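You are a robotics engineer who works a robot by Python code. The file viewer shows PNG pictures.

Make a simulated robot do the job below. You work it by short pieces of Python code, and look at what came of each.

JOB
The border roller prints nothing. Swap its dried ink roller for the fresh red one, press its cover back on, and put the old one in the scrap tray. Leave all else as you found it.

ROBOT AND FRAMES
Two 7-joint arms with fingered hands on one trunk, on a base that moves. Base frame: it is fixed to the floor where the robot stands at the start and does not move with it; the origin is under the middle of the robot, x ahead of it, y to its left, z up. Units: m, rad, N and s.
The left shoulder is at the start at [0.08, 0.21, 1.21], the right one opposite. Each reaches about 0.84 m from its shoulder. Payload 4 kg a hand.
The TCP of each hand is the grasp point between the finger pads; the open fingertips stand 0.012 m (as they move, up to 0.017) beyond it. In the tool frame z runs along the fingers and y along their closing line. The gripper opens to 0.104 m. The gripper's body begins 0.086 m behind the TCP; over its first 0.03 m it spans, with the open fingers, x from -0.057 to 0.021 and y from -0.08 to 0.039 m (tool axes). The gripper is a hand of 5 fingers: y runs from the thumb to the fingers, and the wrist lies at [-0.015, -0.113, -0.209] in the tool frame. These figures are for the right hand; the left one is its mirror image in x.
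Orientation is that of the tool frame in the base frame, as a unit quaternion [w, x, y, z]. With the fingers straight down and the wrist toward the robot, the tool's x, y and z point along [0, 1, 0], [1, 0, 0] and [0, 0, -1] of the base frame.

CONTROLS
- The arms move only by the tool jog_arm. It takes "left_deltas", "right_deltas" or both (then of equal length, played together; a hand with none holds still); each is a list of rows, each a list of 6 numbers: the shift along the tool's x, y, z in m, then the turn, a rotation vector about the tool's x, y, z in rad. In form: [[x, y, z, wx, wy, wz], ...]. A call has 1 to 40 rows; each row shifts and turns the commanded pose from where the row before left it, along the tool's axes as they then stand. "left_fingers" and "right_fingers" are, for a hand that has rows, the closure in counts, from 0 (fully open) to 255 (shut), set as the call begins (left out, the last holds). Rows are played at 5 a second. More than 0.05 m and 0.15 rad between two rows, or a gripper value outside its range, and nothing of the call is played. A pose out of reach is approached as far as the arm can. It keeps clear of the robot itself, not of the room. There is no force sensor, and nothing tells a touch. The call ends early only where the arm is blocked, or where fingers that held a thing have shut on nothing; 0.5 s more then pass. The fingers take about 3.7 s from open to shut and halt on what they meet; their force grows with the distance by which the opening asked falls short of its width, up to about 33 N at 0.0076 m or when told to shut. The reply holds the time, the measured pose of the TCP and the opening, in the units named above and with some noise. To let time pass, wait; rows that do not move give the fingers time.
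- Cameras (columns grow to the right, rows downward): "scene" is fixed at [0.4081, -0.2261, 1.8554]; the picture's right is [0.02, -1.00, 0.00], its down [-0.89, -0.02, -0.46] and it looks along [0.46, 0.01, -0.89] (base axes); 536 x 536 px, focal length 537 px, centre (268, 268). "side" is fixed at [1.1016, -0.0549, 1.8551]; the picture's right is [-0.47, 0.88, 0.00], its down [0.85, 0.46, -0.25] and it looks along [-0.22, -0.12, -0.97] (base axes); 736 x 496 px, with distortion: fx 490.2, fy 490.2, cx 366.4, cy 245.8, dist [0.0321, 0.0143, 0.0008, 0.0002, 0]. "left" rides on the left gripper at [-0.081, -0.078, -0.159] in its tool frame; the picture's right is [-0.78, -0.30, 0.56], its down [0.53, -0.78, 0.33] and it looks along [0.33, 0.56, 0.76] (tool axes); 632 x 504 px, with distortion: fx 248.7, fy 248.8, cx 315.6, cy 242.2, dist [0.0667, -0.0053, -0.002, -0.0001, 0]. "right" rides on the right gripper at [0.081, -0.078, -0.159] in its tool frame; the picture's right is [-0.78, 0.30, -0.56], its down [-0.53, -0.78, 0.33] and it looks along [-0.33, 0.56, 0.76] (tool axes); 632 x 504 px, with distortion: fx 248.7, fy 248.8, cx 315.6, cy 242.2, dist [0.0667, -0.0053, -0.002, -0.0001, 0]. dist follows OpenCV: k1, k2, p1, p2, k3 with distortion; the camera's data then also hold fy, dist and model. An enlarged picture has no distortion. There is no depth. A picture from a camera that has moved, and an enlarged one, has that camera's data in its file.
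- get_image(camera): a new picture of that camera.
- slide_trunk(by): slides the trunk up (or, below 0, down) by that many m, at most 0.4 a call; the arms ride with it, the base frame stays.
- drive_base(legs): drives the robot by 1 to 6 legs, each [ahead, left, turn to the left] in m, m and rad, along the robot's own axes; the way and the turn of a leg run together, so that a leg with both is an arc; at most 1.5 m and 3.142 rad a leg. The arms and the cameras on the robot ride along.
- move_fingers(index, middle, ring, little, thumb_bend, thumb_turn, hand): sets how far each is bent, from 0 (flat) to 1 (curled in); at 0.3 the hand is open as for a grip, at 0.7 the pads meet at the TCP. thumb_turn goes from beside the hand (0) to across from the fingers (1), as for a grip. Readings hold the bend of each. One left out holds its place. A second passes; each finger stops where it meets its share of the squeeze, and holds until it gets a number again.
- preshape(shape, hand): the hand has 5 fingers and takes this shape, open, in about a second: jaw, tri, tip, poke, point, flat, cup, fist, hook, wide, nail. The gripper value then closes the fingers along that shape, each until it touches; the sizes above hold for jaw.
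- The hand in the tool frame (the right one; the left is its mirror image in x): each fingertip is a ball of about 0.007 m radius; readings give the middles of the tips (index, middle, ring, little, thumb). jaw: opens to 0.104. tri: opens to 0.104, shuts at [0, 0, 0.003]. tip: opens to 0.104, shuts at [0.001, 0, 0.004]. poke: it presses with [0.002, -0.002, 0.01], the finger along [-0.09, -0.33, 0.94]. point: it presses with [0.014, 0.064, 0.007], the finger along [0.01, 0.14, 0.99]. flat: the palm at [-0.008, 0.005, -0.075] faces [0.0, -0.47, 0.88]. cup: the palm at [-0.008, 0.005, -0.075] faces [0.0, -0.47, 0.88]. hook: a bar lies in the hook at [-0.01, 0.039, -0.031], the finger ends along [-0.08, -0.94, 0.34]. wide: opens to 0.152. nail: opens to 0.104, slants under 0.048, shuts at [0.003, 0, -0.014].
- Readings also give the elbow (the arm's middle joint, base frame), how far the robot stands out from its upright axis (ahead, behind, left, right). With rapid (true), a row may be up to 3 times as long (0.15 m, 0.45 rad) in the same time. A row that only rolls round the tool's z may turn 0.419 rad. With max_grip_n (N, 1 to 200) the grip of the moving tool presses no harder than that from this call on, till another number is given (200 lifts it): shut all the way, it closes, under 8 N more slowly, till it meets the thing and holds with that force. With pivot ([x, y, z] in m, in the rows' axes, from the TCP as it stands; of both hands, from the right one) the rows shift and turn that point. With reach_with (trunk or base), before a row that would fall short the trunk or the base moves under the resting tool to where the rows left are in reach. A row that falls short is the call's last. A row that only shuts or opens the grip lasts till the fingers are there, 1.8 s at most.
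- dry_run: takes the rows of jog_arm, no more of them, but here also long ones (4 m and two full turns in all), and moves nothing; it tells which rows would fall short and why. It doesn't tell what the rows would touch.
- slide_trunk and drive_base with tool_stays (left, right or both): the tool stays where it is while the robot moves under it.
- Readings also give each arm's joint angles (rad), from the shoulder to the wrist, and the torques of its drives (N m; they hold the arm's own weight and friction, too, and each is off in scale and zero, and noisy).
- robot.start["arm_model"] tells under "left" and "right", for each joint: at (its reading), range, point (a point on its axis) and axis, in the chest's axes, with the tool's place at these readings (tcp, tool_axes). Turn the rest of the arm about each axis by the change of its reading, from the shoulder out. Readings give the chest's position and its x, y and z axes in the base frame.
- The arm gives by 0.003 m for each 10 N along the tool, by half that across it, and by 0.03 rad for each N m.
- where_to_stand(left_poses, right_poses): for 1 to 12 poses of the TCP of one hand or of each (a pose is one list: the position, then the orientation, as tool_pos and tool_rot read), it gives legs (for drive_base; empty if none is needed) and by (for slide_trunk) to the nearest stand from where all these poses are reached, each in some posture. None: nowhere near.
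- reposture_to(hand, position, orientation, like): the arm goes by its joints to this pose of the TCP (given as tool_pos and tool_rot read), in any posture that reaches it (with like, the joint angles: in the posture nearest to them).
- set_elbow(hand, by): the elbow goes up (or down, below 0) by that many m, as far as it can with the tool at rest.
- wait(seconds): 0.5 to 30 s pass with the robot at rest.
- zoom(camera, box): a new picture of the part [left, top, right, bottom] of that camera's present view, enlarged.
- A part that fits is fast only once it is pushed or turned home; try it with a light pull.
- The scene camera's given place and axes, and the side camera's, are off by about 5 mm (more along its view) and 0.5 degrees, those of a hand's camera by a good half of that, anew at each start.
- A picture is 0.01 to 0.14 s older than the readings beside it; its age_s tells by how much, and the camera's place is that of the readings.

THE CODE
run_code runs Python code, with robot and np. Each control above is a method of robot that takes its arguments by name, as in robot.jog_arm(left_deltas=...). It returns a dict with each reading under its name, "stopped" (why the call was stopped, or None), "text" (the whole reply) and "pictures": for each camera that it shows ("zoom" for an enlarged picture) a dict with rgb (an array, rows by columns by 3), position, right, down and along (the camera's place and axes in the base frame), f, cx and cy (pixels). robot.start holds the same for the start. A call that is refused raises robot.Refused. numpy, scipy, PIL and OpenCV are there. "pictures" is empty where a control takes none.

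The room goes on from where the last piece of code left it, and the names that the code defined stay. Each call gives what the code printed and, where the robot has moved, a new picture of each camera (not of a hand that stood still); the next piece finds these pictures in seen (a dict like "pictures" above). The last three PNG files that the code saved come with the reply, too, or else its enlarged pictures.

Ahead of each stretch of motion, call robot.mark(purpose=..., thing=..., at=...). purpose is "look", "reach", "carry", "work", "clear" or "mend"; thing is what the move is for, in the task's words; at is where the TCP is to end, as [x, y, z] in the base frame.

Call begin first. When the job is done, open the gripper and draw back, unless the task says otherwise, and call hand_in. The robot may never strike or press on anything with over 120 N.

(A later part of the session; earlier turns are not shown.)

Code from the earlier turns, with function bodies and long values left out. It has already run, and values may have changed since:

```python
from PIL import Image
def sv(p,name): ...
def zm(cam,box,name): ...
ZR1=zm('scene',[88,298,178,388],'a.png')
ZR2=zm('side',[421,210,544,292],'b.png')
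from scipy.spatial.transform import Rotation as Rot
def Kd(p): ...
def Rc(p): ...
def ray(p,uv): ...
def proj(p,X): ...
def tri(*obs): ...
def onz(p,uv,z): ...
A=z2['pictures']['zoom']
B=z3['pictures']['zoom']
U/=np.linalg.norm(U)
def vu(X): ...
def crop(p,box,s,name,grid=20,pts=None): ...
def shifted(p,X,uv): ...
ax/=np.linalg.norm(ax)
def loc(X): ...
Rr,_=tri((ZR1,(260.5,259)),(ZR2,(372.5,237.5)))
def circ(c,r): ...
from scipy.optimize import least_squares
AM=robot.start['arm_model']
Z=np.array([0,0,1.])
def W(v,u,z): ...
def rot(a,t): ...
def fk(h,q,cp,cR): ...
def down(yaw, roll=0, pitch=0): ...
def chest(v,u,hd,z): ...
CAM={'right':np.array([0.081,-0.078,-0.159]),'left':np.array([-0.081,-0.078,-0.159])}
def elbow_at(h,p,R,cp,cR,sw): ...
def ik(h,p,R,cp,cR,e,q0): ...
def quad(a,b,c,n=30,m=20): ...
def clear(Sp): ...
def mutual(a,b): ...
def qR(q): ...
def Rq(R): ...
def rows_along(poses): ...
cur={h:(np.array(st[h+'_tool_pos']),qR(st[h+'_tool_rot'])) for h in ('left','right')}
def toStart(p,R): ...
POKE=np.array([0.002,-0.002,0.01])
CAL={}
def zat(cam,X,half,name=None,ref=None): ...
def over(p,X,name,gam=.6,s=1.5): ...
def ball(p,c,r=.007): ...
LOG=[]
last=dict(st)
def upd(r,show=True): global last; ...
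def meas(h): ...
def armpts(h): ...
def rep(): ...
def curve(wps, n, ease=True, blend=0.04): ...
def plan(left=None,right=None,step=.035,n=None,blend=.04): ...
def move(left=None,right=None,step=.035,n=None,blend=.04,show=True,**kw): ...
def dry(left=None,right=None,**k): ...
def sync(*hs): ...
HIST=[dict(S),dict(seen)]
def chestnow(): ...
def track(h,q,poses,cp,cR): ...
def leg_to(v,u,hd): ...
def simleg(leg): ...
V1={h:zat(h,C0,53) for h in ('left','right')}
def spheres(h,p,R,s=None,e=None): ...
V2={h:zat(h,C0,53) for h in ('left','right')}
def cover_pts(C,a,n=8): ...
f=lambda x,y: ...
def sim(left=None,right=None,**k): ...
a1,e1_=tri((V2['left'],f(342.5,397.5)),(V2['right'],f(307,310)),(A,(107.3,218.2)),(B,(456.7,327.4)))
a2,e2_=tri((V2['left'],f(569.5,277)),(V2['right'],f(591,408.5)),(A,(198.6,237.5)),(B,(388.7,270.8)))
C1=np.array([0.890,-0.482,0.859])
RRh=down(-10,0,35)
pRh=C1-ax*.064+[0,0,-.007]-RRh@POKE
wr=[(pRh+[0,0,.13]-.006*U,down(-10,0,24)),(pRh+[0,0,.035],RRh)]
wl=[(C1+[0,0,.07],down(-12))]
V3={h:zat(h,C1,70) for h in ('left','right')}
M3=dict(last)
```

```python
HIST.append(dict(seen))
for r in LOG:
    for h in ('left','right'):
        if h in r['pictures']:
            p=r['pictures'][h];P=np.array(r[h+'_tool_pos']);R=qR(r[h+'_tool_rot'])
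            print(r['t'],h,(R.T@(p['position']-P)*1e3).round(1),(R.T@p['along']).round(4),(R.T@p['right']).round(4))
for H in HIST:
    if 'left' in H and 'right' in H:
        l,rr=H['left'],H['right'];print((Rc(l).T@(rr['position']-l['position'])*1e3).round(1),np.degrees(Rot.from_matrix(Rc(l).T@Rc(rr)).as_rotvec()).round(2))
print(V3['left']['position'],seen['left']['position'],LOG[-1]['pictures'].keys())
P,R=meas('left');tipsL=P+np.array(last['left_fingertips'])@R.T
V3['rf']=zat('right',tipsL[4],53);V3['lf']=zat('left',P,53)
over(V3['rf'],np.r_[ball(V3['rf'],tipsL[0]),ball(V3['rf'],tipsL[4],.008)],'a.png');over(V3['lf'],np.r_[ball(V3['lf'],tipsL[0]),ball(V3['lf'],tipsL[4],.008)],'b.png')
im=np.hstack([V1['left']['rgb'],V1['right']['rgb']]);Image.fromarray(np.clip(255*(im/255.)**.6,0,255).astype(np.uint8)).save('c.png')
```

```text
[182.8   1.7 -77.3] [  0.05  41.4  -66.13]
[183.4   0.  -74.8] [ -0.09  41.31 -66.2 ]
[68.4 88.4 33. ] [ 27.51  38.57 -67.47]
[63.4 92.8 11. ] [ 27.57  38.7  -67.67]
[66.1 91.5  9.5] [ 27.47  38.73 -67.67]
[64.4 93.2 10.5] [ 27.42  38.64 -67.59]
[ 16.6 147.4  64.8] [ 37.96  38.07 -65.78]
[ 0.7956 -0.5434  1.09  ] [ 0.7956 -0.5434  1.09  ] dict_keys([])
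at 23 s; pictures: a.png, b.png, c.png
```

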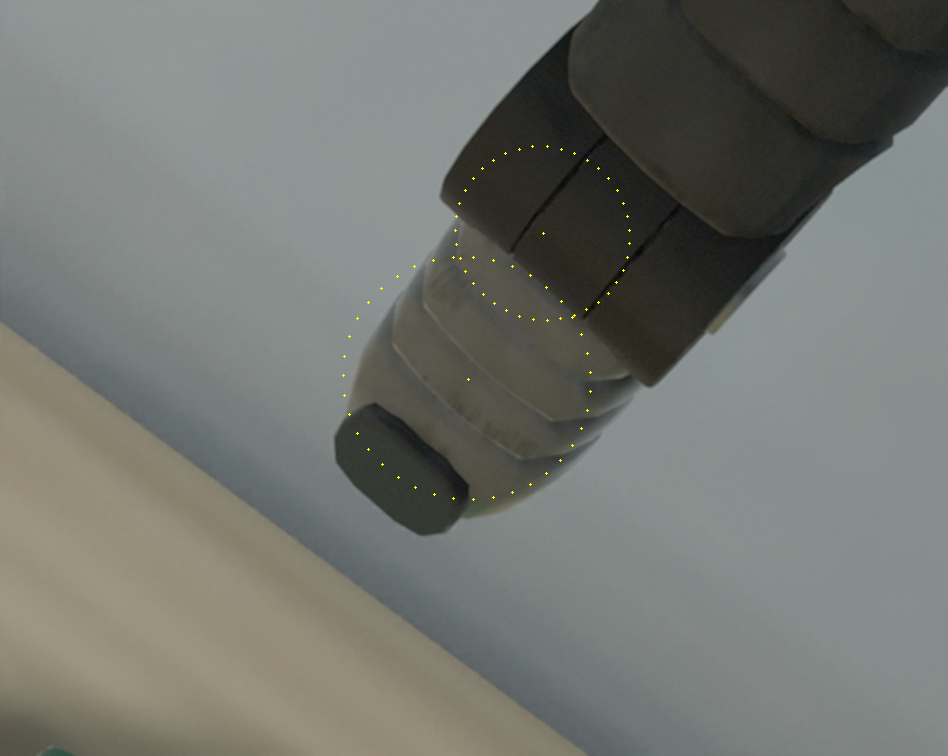

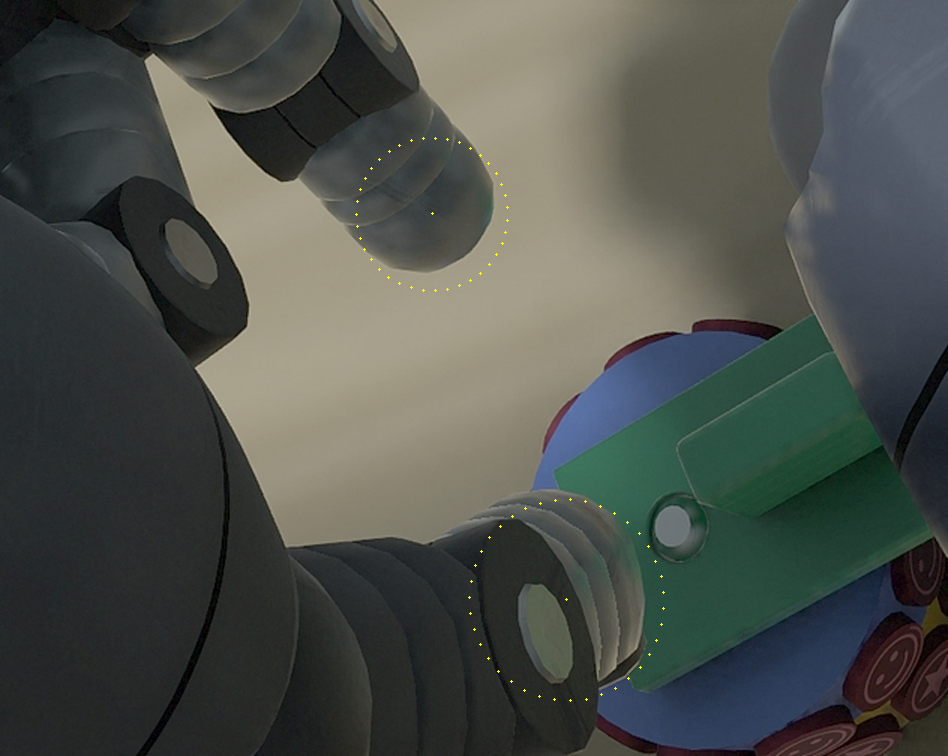

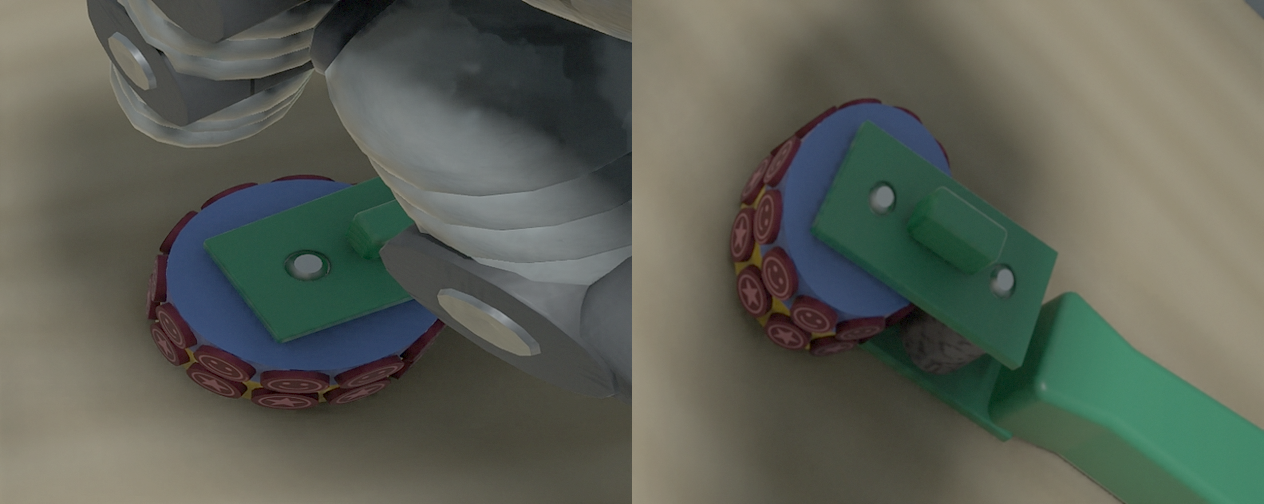

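```python
I=lambda x,y:(x,y)
OBS=[('scene',A,dict(w=(107.3,218.2),i=(198.6,237.5),c1=(82.5,185),c2=(73.5,241.5),c3=(231,215.5),c4=(224.5,273))),
('side',B,dict(w=(456.7,327.4),i=(388.7,270.8),c1=(457,371),c2=(502.5,322.5),c3=(345,277.5),c4=(391,230.5))),
('left',V2['left'],dict(w=f(342.5,397.5),i=f(569.5,277),c1=f(219,365),c2=f(332,509),c3=f(579,168),c4=f(711,311))),
('right',V2['right'],dict(w=f(307,310),i=f(591,408.5),c1=f(276,178),c2=f(134,388),c3=f(723,340),c4=f(619,551))),
('left',V1['left'],dict(w=(308,263),c1=(204,241),c2=(282,338))),
('right',V1['right'],dict(w=(250,199),i=(371,281),c1=(234,121),c2=(182,230),c3=(426,252),c4=(387,366))),
('left',V3['left'],dict(w=f(356.5,405),c1=f(266,361))),
('right',V3['right'],dict(w=f(313,286),i=f(620,458.5),c1=f(257,180),c2=f(135,300),c3=f(725,450),c4=f(682,589))),
('scene',ZR1,dict(red=(260.5,259))),('side',ZR2,dict(red=(372.5,237.5)))]
# nominal mounts
RL=np.array([[-0.777,-0.2955,0.556],[0.5335,-0.7771,0.3338],[0.334,0.5562,0.761]]).T
u_,_,vt=np.linalg.svd(RL);RL=u_@vt
MR={'left':RL,'right':np.diag([-1,1,1])@RL@np.diag([-1,1,1])}
def toolcam(h,p):
    q=dict(p);q['position']=CAM[h].copy();q['right'],q['down'],q['along']=MR[h].T;return q
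def corr(p,x):
    q=dict(p);R=Rc(p);q['position']=p['position']+R@x[:3];q['right'],q['down'],q['along']=(R@Rot.from_rotvec(x[3:6]).as_matrix()).T;return q
JT=np.array([[0.006,0.0585,0.003],[-0.0107,0.059,0.004],[-0.0277,0.0595,0]]);MX=np.array([-1,1,1])
FOBS=[('left',toolcam('left',CAL['Lf']),JT*MX,[f(487,367),f(364,460),f(218,526)],4),
('left',toolcam('left',CAL['Lt']),[[0,-.0595,.002]],[f(440,370)],10),
('left',toolcam('left',V3['lf']),[M3['left_fingertips'][0]],[f(422,200)],3),
('left',toolcam('left',V3['lf']),[M3['left_fingertips'][4]],[f(546,590)],7),
('right',toolcam('right',CAL['Rf']),JT,[(288,258),(369,319),(463,362)],4)]
names=['scene','side','left','right']
def model(x):
    C=x[:3];a=np.array([-np.sin(x[3]),np.cos(x[3]),0]);p=np.cross(a,Z);l,w,s,hp=x[4:8]
    return dict(w=C+a*s+Z*hp,i=C-a*s+Z*hp,c1=C+a*l+p*w,c2=C+a*l-p*w,c3=C-a*l+p*w,c4=C-a*l-p*w,red=x[8:11])
def resid(x):
    M=model(x);E={n:x[11+6*i:17+6*i] for i,n in enumerate(names)};r=[]
    for n in names: r+=list(E[n]/(np.array([.003,.003,.005,.006,.006,.006])*(1 if n in names[:2] else .6)))
    for k,(n,p,d) in enumerate(OBS):
        e=x[35+6*k:41+6*k];r+=list(e/(np.array([.0007]*3+[.0009]*3)*(1 if n in names[2:] else .2)))
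        q=corr(p,E[n]+e)
        r+=list((proj(q,[M[j] for j in d])-np.array(list(d.values()))).ravel()/1.0)
        if p is V3['right']: r+=list((proj(corr(V3['rf'],E[n]+e),tipsL[4])[0]-f(470,398))/9)
    for n,p,X,uv,sg in FOBS: r+=list((proj(corr(p,E[n]),X)-np.array(uv)).ravel()/sg)
    r.append((x[2]-x[10]-.0085)/.001)
    return np.array(r)
x0=np.r_[C1,np.radians(-12),.032,.014,.0193,.001,Rr,np.zeros(24+6*len(OBS))]
so=least_squares(resid,x0,x_scale=1e-3);x=so.x;sdv=np.sqrt(np.diag(np.linalg.inv(so.jac.T@so.jac)))
print('cost',so.cost,len(so.fun));print(x[:3],np.degrees(x[3]),x[4:8]*1e3,x[8:11]);print(sdv[:11]*1e3)
EC={n:x[11+6*i:17+6*i] for i,n in enumerate(names)}
for i,n in enumerate(names): print(n,EC[n]*1e3,sdv[11+6*i:17+6*i]*1e3)
print((x[35:].reshape(-1,6)*1e3).round(1))
XB=x.copy()
for h in ('left','right'):
    p=V3[h];Rt=Rc(p)@MR[h].T;print(h,p['position']-Rt@CAM[h],meas(h)[0],cur[h][0],np.degrees(Rot.from_matrix(cur[h][1].T@Rt).as_rotvec()))
```

```text
cost 30.220572609494628 191
[ 0.8939 -0.4826  0.8561] -11.630788614502334 [31.6869 13.8095 19.342   1.2481] [0.7642 0.0481 0.8477]
[0.8028 0.5309 0.7872 2.3968 0.0893 0.0572 0.0802 0.1325 1.9257 1.6789 1.2548]
scene [ 0.5027 -0.5921  0.9588  3.0206  1.2385 -4.981 ] [2.7281 2.7248 3.1443 2.5862 2.4652 3.1852]
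side [ 0.6697  1.3926 -0.8464 -5.5336  2.1045 -1.1433] [2.6849 2.6971 3.0784 2.7232 2.5494 3.2658]
left [1.1174 2.5239 1.6244 1.3245 1.0624 4.8014] [0.5828 0.6502 1.0439 2.7694 2.3364 2.0003]
right [ 0.3715  0.0656 -0.8779  3.9392  1.2405  0.9399] [0.6594 0.6059 1.0444 2.2006 2.412  1.8932]
[[ 0.  -0.   0.   0.  -0.  -0. ]
 [ 0.   0.  -0.  -0.   0.  -0. ]
 [-0.4  0.   0.6  0.2 -0.5  0.3]
 [ 1.  -0.2  0.8  0.8  0.4 -0.8]
 [ 0.4  0.  -0.3  0.1  0.4  0.1]
 [-0.2 -0.1 -0.1 -0.3 -0.   0.4]
 [ 0.3  0.3 -0.1 -0.2  0.1 -0.1]
 [-0.4 -0.3 -0.7 -0.  -0.2  0.4]
 [ 0.   0.  -0.  -0.   0.  -0. ]
 [-0.   0.   0.  -0.  -0.   0. ]]
left [ 0.8887 -0.4804  0.931 ] [ 0.8895 -0.4808  0.9304] [ 0.89  -0.482  0.929] [0.1748 0.1445 0.3089]
right [ 0.8714 -0.5463  0.8972] [ 0.8714 -0.546   0.8977] [ 0.8724 -0.5459  0.8963] [ 0.0346  0.091  -0.0762]
at 23 s; pictures: none, as the robot has not moved
```

```python
C2=XB[:3].copy();yaw=np.degrees(XB[3]);ax=np.array([-np.sin(XB[3]),np.cos(XB[3]),0]);pr=np.cross(ax,Z)
def best(h):
    p=robot.get_image(camera=h)['pictures'][h];Rt=Rc(p)@MR[h].T;u_,_,vt=np.linalg.svd(Rt);Rt=u_@vt
    P,R=meas(h);return (p['position']-Rt@CAM[h]+P)/2,Rot.from_matrix([Rt,Rt,R]).mean().as_matrix()
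for h in ('left','right'):
    b=best(h);cur[h]=(cur[h][0]+.8*(b[0]-cur[h][0]),b[1])
def force(h,ref):
    cp,cR=chestnow();pp,RR,P,Ax=fk(h,last[h+'_joint angles'],cp,cR);J=np.cross(Ax,pp-P)
    d=np.array(last[h+'_joint torques'])-np.array(ref[h+'_joint torques']);w=1/np.array([.6,.8,.4,.35,.15,.12,.08])
    return -np.linalg.lstsq(J*w[:,None],d*w,rcond=None)[0]
BALLR=np.array([0.0022,0.0014,0.0029])
pRh=np.r_[(C2-ax*.062)[:2],0.8505+.0065]-RRh@BALLR
RLg=down(yaw);pLg=C2+[0,0,.012]
robot.mark(purpose='reach',thing='border roller cover (left hand) and handle (right hand)',at=pLg.tolist())
r=move([(pLg+[0,0,.025],RLg),(pLg+[0,0,.003],RLg)],[(pRh+[0,0,.015],RRh),(pRh-[0,0,.001],RRh)],step=.012,blend=.01)
print(force('right',M3),force('left',M3))
def look(X,half=60,pts=None,gam=.55):
    o={h:corr(zat(h,X,half),EC[h]) for h in ('left','right')}
    for h,n in (('left','a.png'),('right','b.png')): over(o[h],pts,n,gam)
    return o
V4=look(C2,70,cover_pts(C2,ax));M4=dict(last);print(best('left')[0]-cur['left'][0],best('right')[0]-cur['right'][0])
```

```text
left pos [ 0.8955 -0.4831  0.8685] err mm [ 1.6 -0.5 -2.6] rot err deg [-0.31  0.19  0.06] w 0.0222
   elbow vu [0.879 0.147 1.197] swivel 72 clear [0.046 0.164 0.104 0.114 0.092] q [0.251, 0.874, -1.653, 0.939, 0.318, -1.258, 1.894] tau [-0.55, 14.21, 3.16, 1.11, -0.4, -0.17, 0.07]
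right pos [ 0.8783 -0.5441  0.8577] err mm [0.1 0.9 0.1] rot err deg [-0.04  0.1  -0.01] w 0.0001
   elbow vu [ 0.571 -0.183  1.142] swivel 5 clear [0.043 0.342 0.057 0.147 0.077] q [-0.325, 0.66, -0.091, 0.218, 2.271, -0.555, -2.429] tau [0.32, 12.11, 0.54, 5.4, 0.56, -1.11, 0.07]
t 25.0 mutual 0.03 base [0.4701, -0.0893, -0.992] chest [0.4705, -0.093, 1.3914] out [0.643, 0.27, 0.355, 0.291]
[ 4.7842 -2.5306 -2.9488] [-0.7302  0.0325  1.3305]
[ 0.0013  0.0001 -0.0015] [0.0001 0.0004 0.0002]
at 25 s; pictures: scene, right, left, side, a.png, b.png
```

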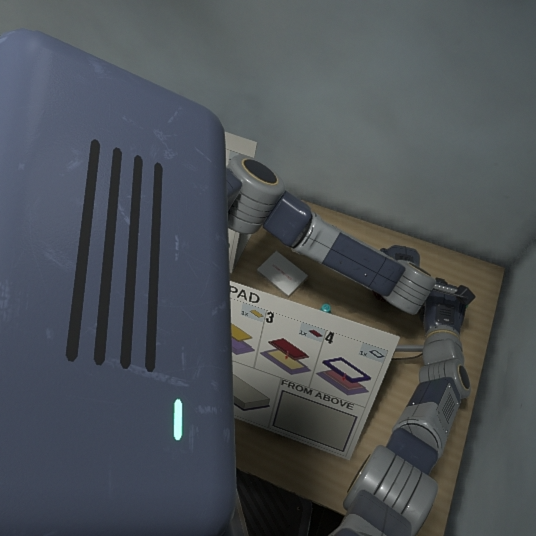

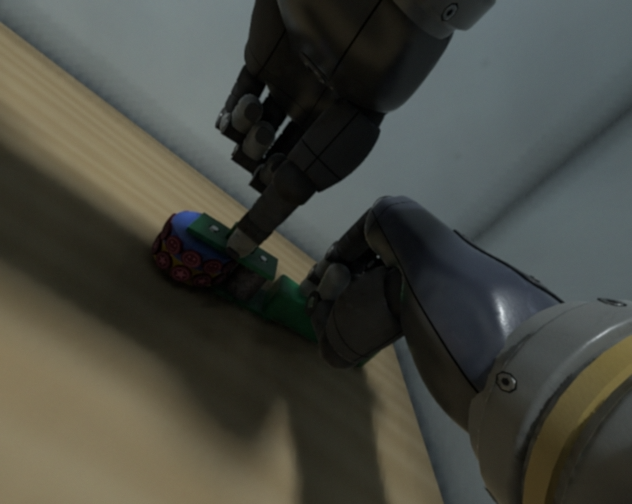

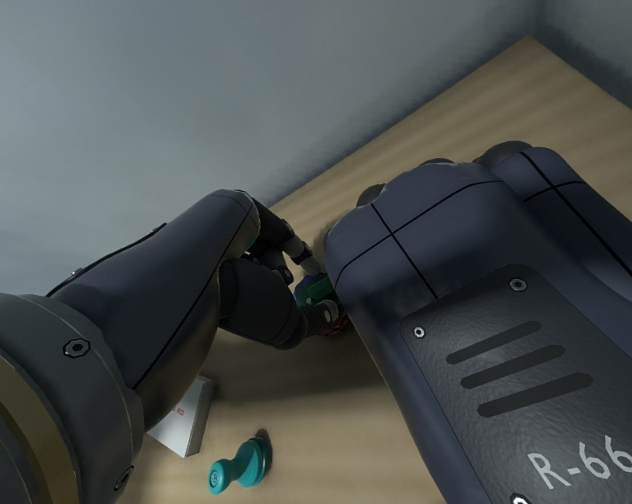

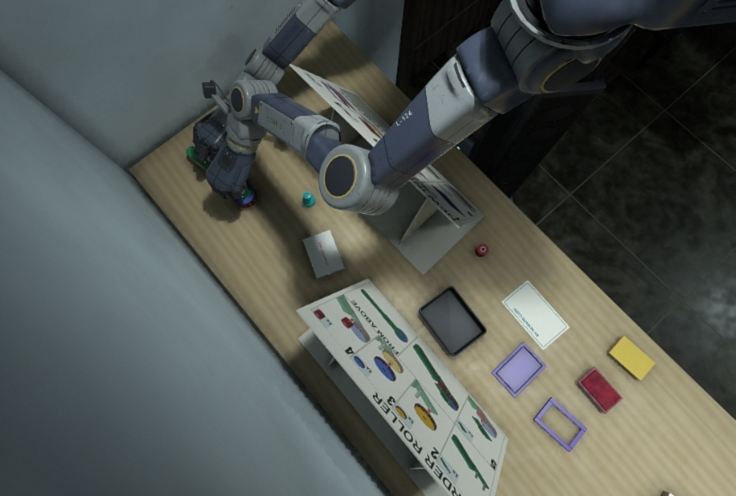

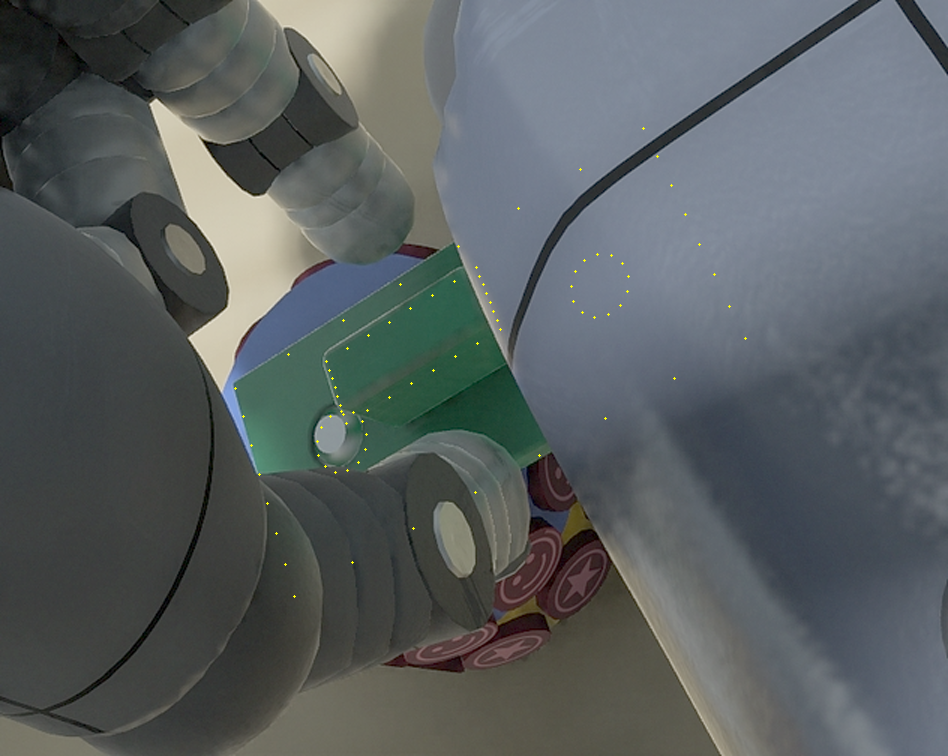

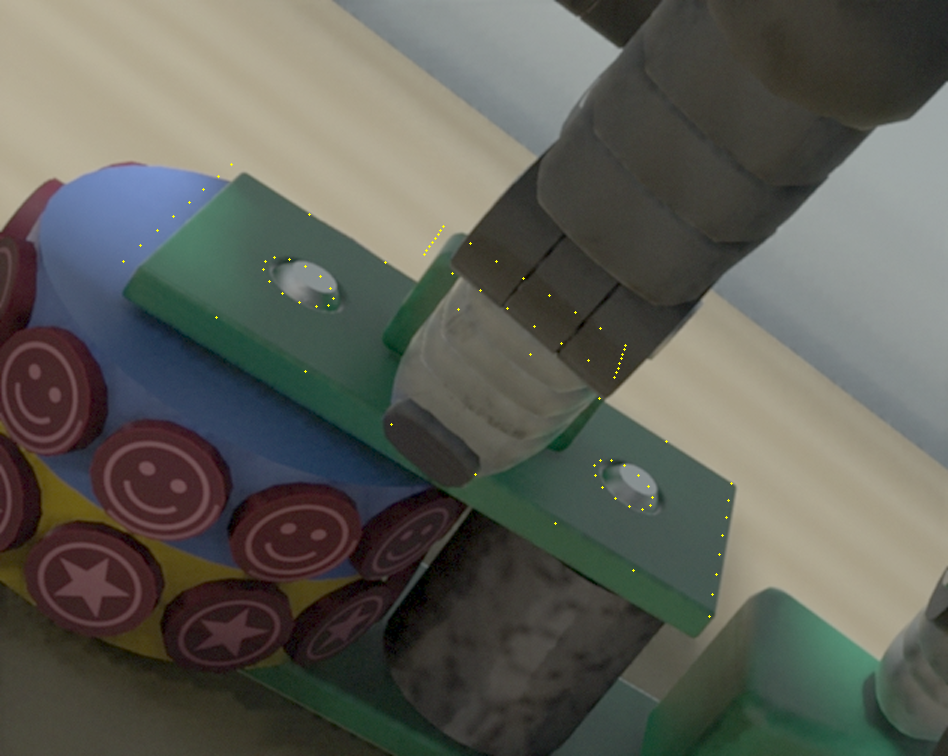

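```python
MD=model(XB)
def localize(p,d,M=MD,sig=(.0008,.001)):
    def rs(e): return np.r_[(proj(corr(p,e),[M[j] for j in d])-np.array(list(d.values()))).ravel(),e[:3]/sig[0],e[3:]/sig[1]]
    s=least_squares(rs,np.zeros(6),x_scale=1e-3);print('loc',(s.x*1e3).round(1),s.fun[:-6].round(1));return corr(p,s.x)
def toolof(h,p):
    t=corr(toolcam(h,p),EC[h]);R=Rc(p)@Rc(t).T;return p['position']-R@t['position'],R
pl=localize(V4['left'],dict(w=f(330.5,433),c1=f(233,383)))
prr=localize(V4['right'],dict(w=f(312,276),i=f(635,478),c1=f(243,172),c2=f(137,268),c3=f(737,485),c4=f(715,612)))
ML=np.c_[ax,pr,Z]
print('left tcp rel',ML.T@(toolof('left',pl)[0]-C2)*1e3,ML.T@(best('left')[0]-C2)*1e3)
P,R=toolof('right',prr);print('right ball rel',ML.T@(P+R@BALLR-C2)*1e3,last['right_fingertips'][0])
z=corr(zat('right',P+[0,0,-.005],53),EC['right']);over(z,ball(z,P+R@BALLR,.0065),'a.png')
P,R=toolof('left',pl);over(prr,ball(prr,P+R@np.array(last['left_fingertips'][4]),.008),'b.png')
```

```text
loc [ 0.5  0.7 -0.1 -0.2  0.2 -0. ] [ 0.1  0.3  0.  -0.1]
loc [-0.5 -0.3 -0.8  0.  -0.4  0.8] [ 0.7  0.1  1.3  0.2 -0.6 -1.   0.5 -0.8 -1.2 -0.5 -1.   2. ]
left tcp rel [ 0.8171  0.132  14.183 ] [ 0.3453  1.3057 13.4849]
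right ball rel [-61.132  -0.443   0.276] [0.0022, 0.0014, 0.0029]
at 25 s; pictures: a.png, b.png
```

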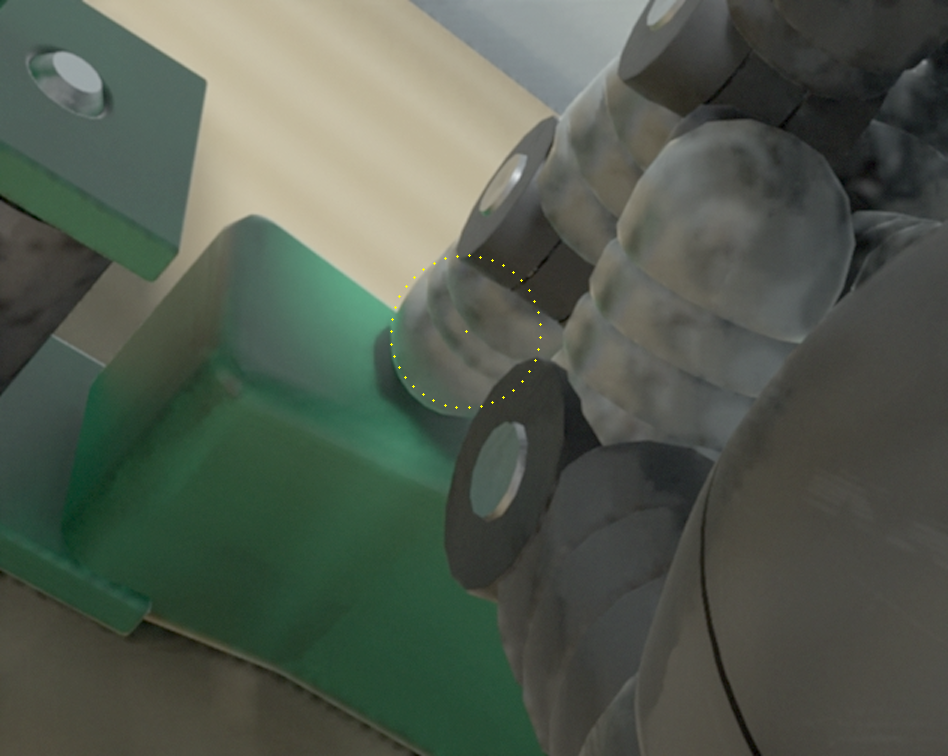

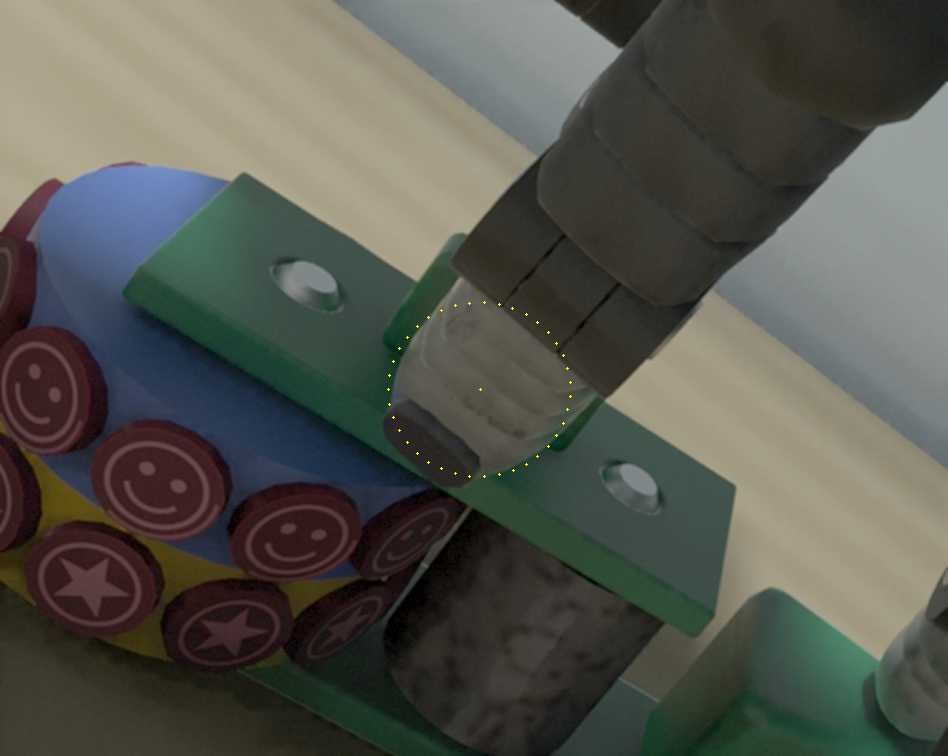

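```python
def sh(h,d): return (cur[h][0]+np.array(d,float),cur[h][1])
def L3(a,p,z): return ML@np.array([a,p,z])*1e-3
robot.mark(purpose='reach',thing='border roller cover, with the handle held down',at=pLg.tolist())
r=move([sh('left',L3(-.8,-.4,-2))],[sh('right',L3(0,0,-4.5))],n=2)
print(force('right',M4),force('left',M4),last['right_fingertips'][0],last['right_bend']);M5=dict(last)
r=move([cur['left']],n=1,left_fingers=255)
print(force('right',M4),force('left',M4),last['left_fingertips'],last['left_bend'])
V5=look(C2,70,cover_pts(C2,ax));M6=dict(last)
```

```text
left pos [ 0.8949 -0.4833  0.8689] err mm [ 1.6 -0.  -0.2] rot err deg [-0.31  0.19  0.06] w 0.0222
   elbow vu [0.878 0.143 1.201] swivel 73 clear [0.045 0.167 0.104 0.114 0.092] q [0.244, 0.873, -1.649, 0.927, 0.319, -1.253, 1.894] tau [-0.95, 14.02, 2.8, 1.06, -0.43, -0.11, 0.0]
right pos [ 0.8795 -0.5443  0.8555] err mm [1.3 0.7 2.4] rot err deg [-0.19  0.11 -0.01] w 0.0001
   elbow vu [ 0.582 -0.184  1.147] swivel 5 clear [0.043 0.341 0.057 0.146 0.074] q [-0.333, 0.698, -0.058, 0.136, 2.297, -0.588, -2.489] tau [0.0, 10.83, -0.04, 3.79, 0.19, -0.22, 0.02]
t 25.8 mutual 0.031 base [0.4701, -0.0893, -0.992] chest [0.4696, -0.0924, 1.3907] out [0.644, 0.27, 0.353, 0.292]
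[-4.4003  1.1871  6.7313] [-0.0005  0.1655  0.621 ] [0.0022, 0.0014, 0.0029] [0.71, 0.93, 0.95, 0.96, 1.0, 1.0]
left pos [ 0.8952 -0.4833  0.8686] err mm [ 1.9 -0.  -0.5] rot err deg [-0.39  0.12 -0.02] w 0.0007
   elbow vu [0.878 0.143 1.201] swivel 73 clear [0.045 0.167 0.104 0.114 0.092] q [0.243, 0.873, -1.651, 0.927, 0.318, -1.253, 1.897] tau [-0.68, 13.98, 3.2, 1.5, -0.52, -0.17, 0.12]
right pos [ 0.8809 -0.5462  0.8557] err mm [ 2.7 -1.2  2.6] rot err deg [-0.19  0.11 -0.01] w 0.0001
   elbow vu [ 0.582 -0.184  1.147] swivel 4 clear [0.044 0.342 0.056 0.144 0.074] q [-0.333, 0.698, -0.058, 0.136, 2.297, -0.588, -2.489] tau [-0.15, 10.09, 0.0, 2.91, 0.11, -0.15, -0.01]
t 27.3 mutual 0.032 base [0.4702, -0.0894, -0.992] chest [0.4699, -0.0926, 1.3906] out [0.645, 0.27, 0.353, 0.292]
[-3.0645  0.4039  7.1419] [ 0.3922 -0.0117 -1.1246] [[-0.0006, 0.009, 0.0035], [0.0092, -0.0029, -0.052], [0.0246, -0.0075, -0.0596], [0.0362, -0.0069, -0.066], [-0.0005, -0.0068, 0.002]] [0.67, 0.96, 0.98, 0.99, 0.7, 1.0]
at 27 s; pictures: scene, left, side, a.png, b.png
```

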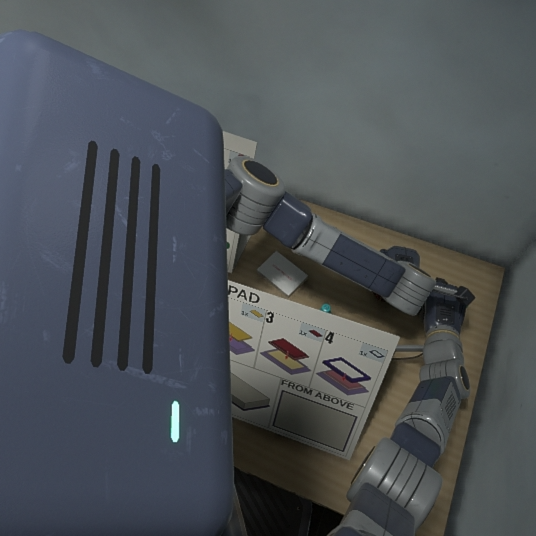

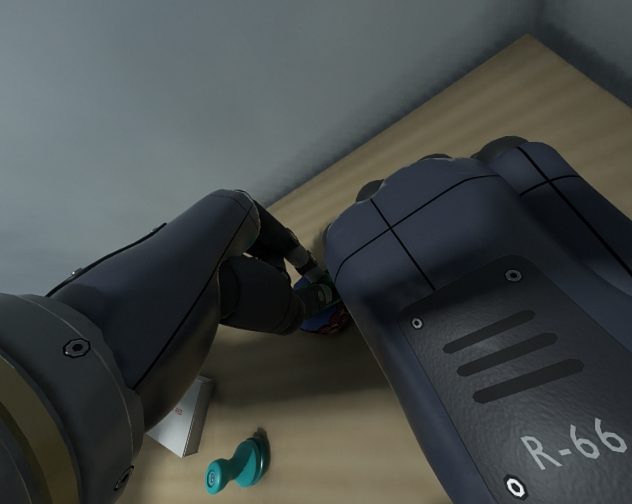

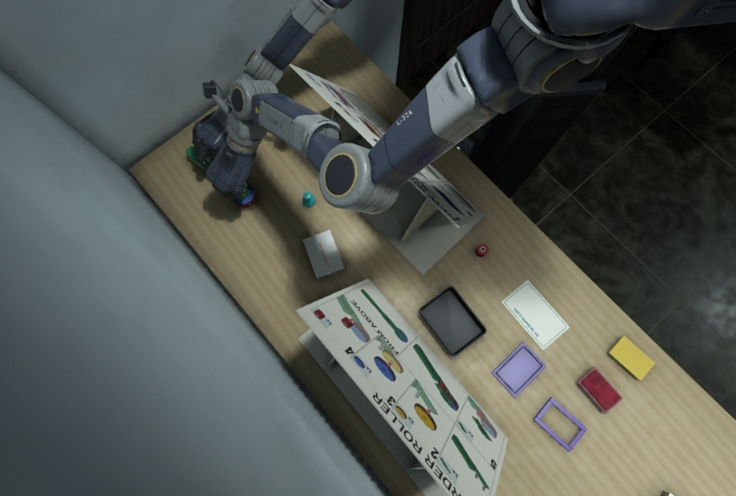

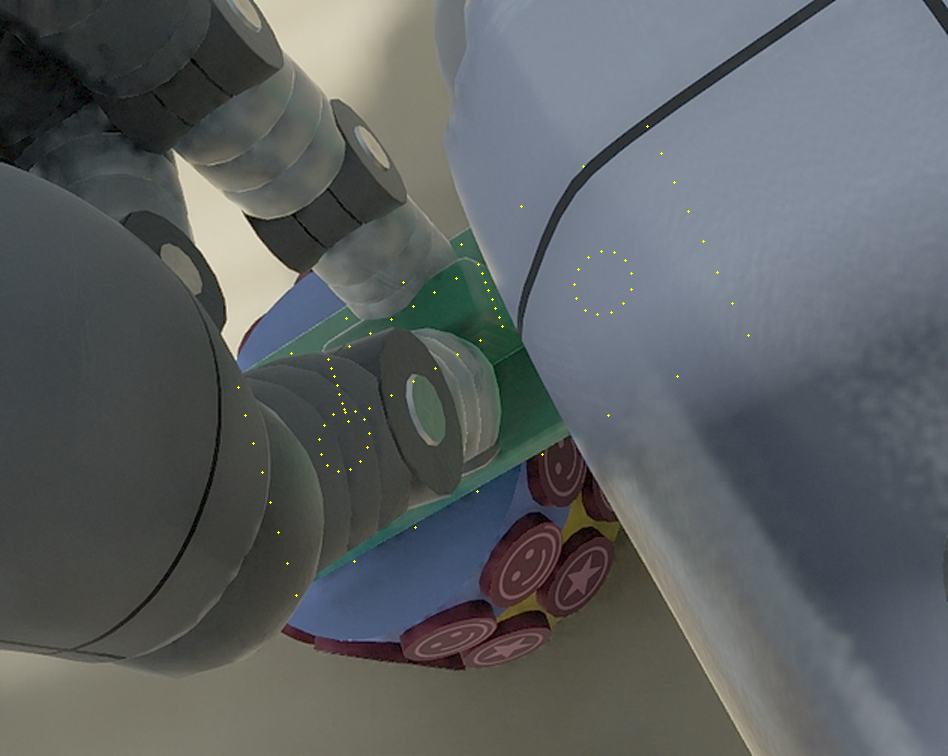

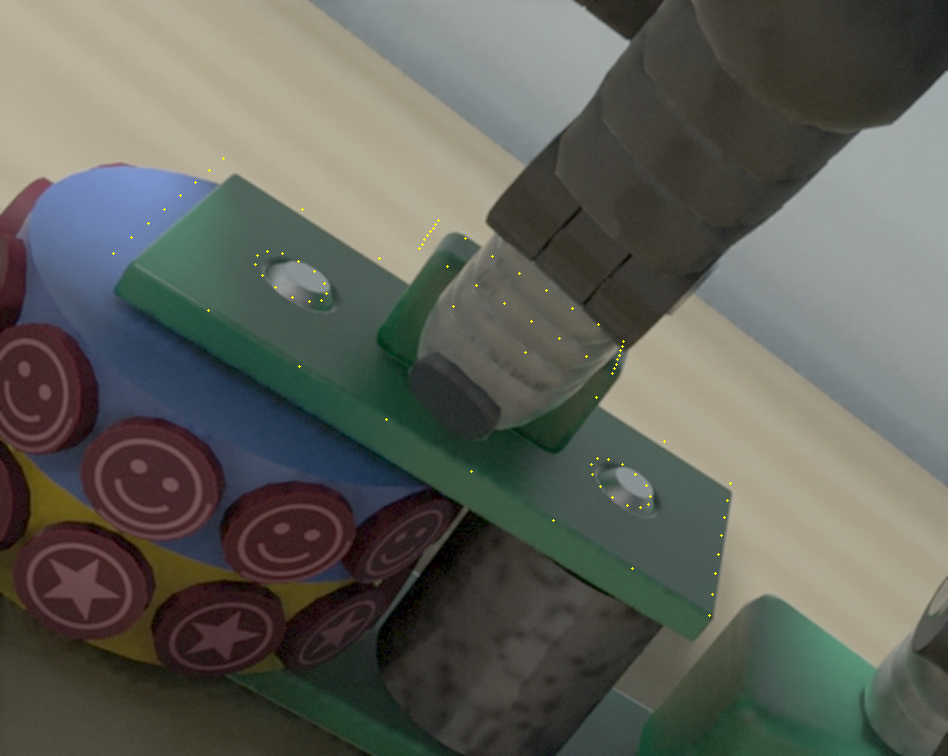

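```python
print(LOG[-1]['text'][:400])
robot.mark(purpose='work',thing='pull the cover off the border roller',at=(pLg+[0,0,.02]).tolist())
G1=cur['left']
r=move([sh('left',[0,0,.005])],[sh('right',[0,0,-.001])],n=4)
print(force('right',M4),force('left',M6),last['left_fingertips'],last['left_bend'])
V6=look(C2,70);M7=dict(last)
```

```text
t: 27.3
left_tool_pos: [0.8952, -0.4833, 0.8686]
left_tool_rot: [0.002, 0.775, 0.632, 0.003]
left_gripper_width: 0.0007
left_shape: tip
left_bend: [0.67, 0.96, 0.98, 0.99, 0.7, 1.0]
left_fingertips: [[-0.0006, 0.009, 0.0035], [0.0092, -0.0029, -0.052], [0.0246, -0.0075, -0.0596], [0.0362, -0.0069, -0.066], [-0.0005, -0.0068, 0.002]]
left_joint angles: [0.243, 0.873, -1.651, 0.927, 0.318, -1.253, 1
left pos [ 0.8945 -0.4826  0.8743] err mm [1.2 0.7 0.2] rot err deg [-0.31  0.19  0.14] w 0.0006
   elbow vu [0.881 0.147 1.199] swivel 72 clear [0.044 0.163 0.104 0.115 0.097] q [0.255, 0.878, -1.648, 0.949, 0.318, -1.269, 1.89] tau [-0.97, 14.33, 2.9, 1.02, -0.34, -0.07, -0.02]
right pos [ 0.8787 -0.5458  0.8556] err mm [ 0.5 -0.8  3.5] rot err deg [-0.19  0.11 -0.01] w 0.0001
   elbow vu [ 0.582 -0.184  1.147] swivel 4 clear [0.044 0.343 0.056 0.146 0.074] q [-0.332, 0.698, -0.058, 0.134, 2.295, -0.59, -2.491] tau [-0.33, 10.0, -0.23, 3.26, 0.12, -0.2, 0.0]
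t 28.6 mutual 0.036 base [0.4701, -0.0893, -0.992] chest [0.4698, -0.0925, 1.3907] out [0.644, 0.27, 0.356, 0.292]
[-3.7813  0.3798  7.1888] [-0.2755  0.2379  1.9098] [[-0.001, 0.0093, 0.0052], [0.0079, -0.0017, -0.0597], [0.0248, -0.0038, -0.0663], [0.0366, -0.0059, -0.0702], [0.0023, -0.0065, 0.0019]] [0.67, 1.0, 1.0, 1.0, 0.7, 1.0]
at 29 s; pictures: scene, left, side, a.png, b.png
```

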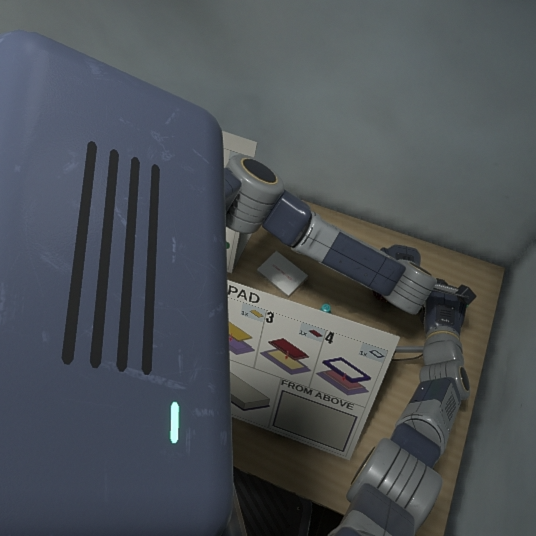

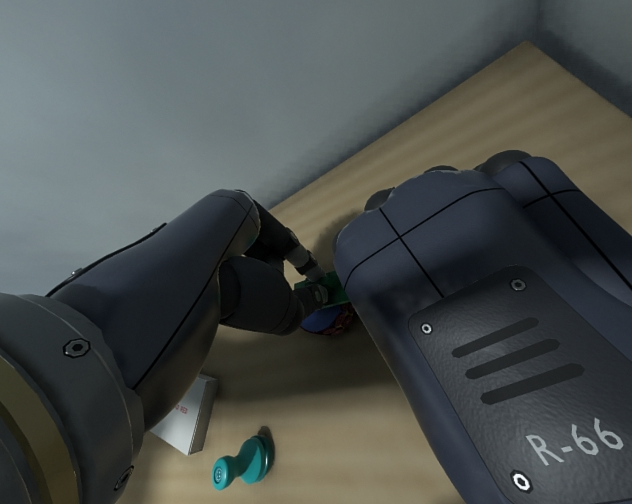

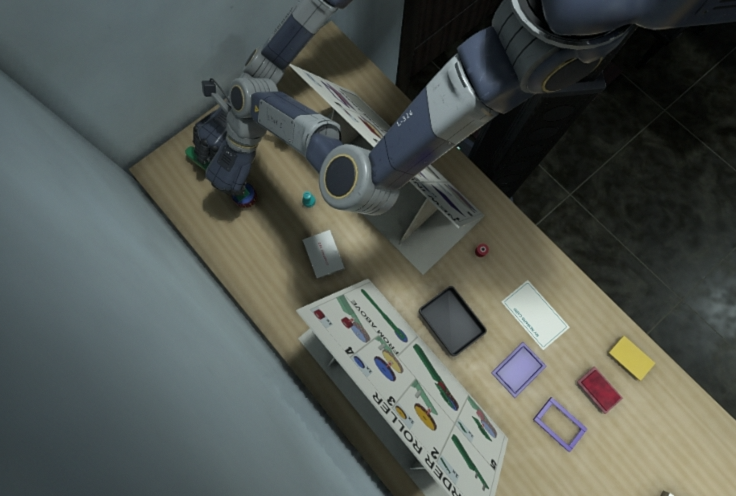

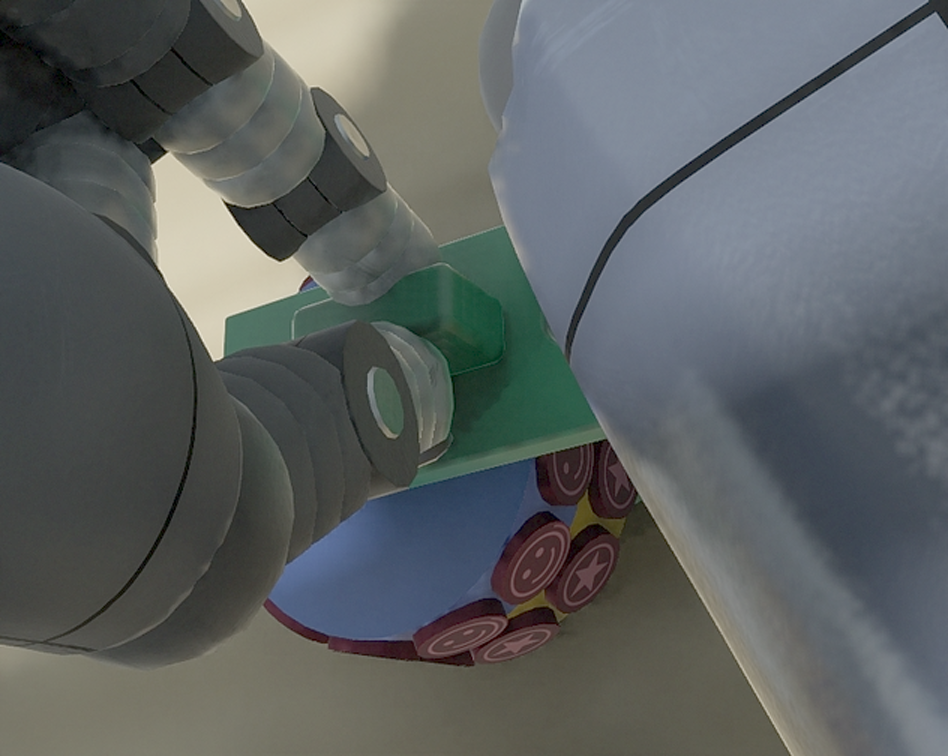

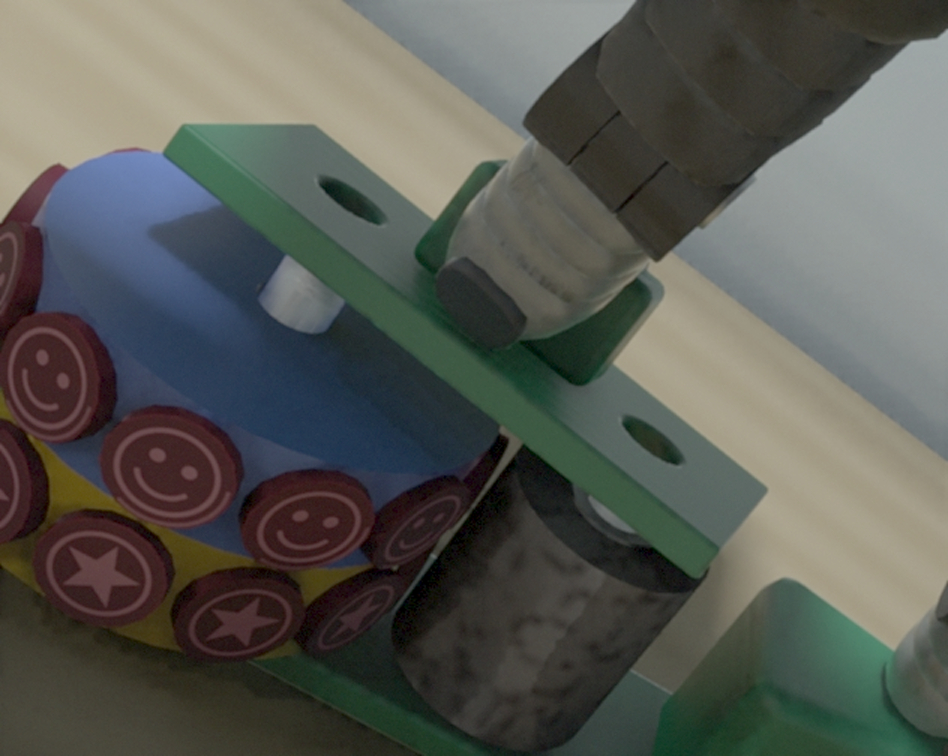

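```python
ZT_=0.824
spot=W(1.05,-.03,ZT_+.004+.012)
robot.mark(purpose='carry',thing='cover, to a free spot on the table beside the border roller',at=spot.tolist())
wl=[sh('left',[0,0,.02]),(spot+[0,0,.055],RLg),(spot+[0,0,.016],RLg)]
sim(wl+[(spot,RLg)],step=.02,blend=.015)
r=move(wl,step=.02,blend=.015,max_grip_n=7)
print(last['left_fingertips'],last['left_bend'])
V7=look(cur['left'][0]-[0,0,.012],70);M8=dict(last)
```

```text
left n 12 clear [0.044 0.141 0.104 0.073 0.063] sw 75 q [ 0.61  0.82 -1.81  1.03  0.22 -1.1   1.83] margin [1.19 1.27 0.76 0.9  2.53 0.69 1.12]
right n 12 clear [0.043 0.342 0.057 0.147 0.071] sw 2 q [-0.33  0.72 -0.04  0.08  2.31 -0.61 -2.52] margin [1.53 1.44 2.52 0.05 0.55 1.4  0.48]
mutual [0.036 0.039 0.044 0.057 0.075 0.087 0.092 0.099 0.1   0.087 0.073 0.065 0.062]
left pos [ 0.971  -0.4054  0.8558] err mm [ 2.1  0.3 -0.2] rot err deg [-0.16  0.02 -0.35] w 0.0009
   elbow vu [0.886 0.233 1.194] swivel 75 clear [0.088 0.14  0.204 0.071 0.079] q [0.644, 0.848, -1.82, 1.1, 0.237, -1.147, 1.826] tau [-0.55, 12.48, 3.42, 0.92, -0.48, -0.08, 0.05]
right pos [ 0.8802 -0.5462  0.8548] err mm [ 2.  -1.2  2.7] rot err deg [-0.45  0.03  0.06] w 0.0001
   elbow vu [ 0.582 -0.187  1.151] swivel 8 clear [0.045 0.342 0.056 0.145 0.073] q [-0.332, 0.696, -0.059, 0.14, 2.293, -0.588, -2.487] tau [-0.16, 9.29, -0.19, 3.0, -0.02, -0.1, 0.05]
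t 31.4 mutual 0.073 base [0.4701, -0.0893, -0.992] chest [0.4707, -0.0932, 1.3896] out [0.645, 0.27, 0.434, 0.291]
[[-0.0013, 0.008, 0.0048], [0.0079, -0.0017, -0.0597], [0.0248, -0.0038, -0.0663], [0.0366, -0.0059, -0.0702], [-0.0011, -0.0099, 0.0026]] [0.67, 1.0, 1.0, 1.0, 0.68, 1.0]
at 31 s; pictures: scene, left, side, a.png, b.png
```

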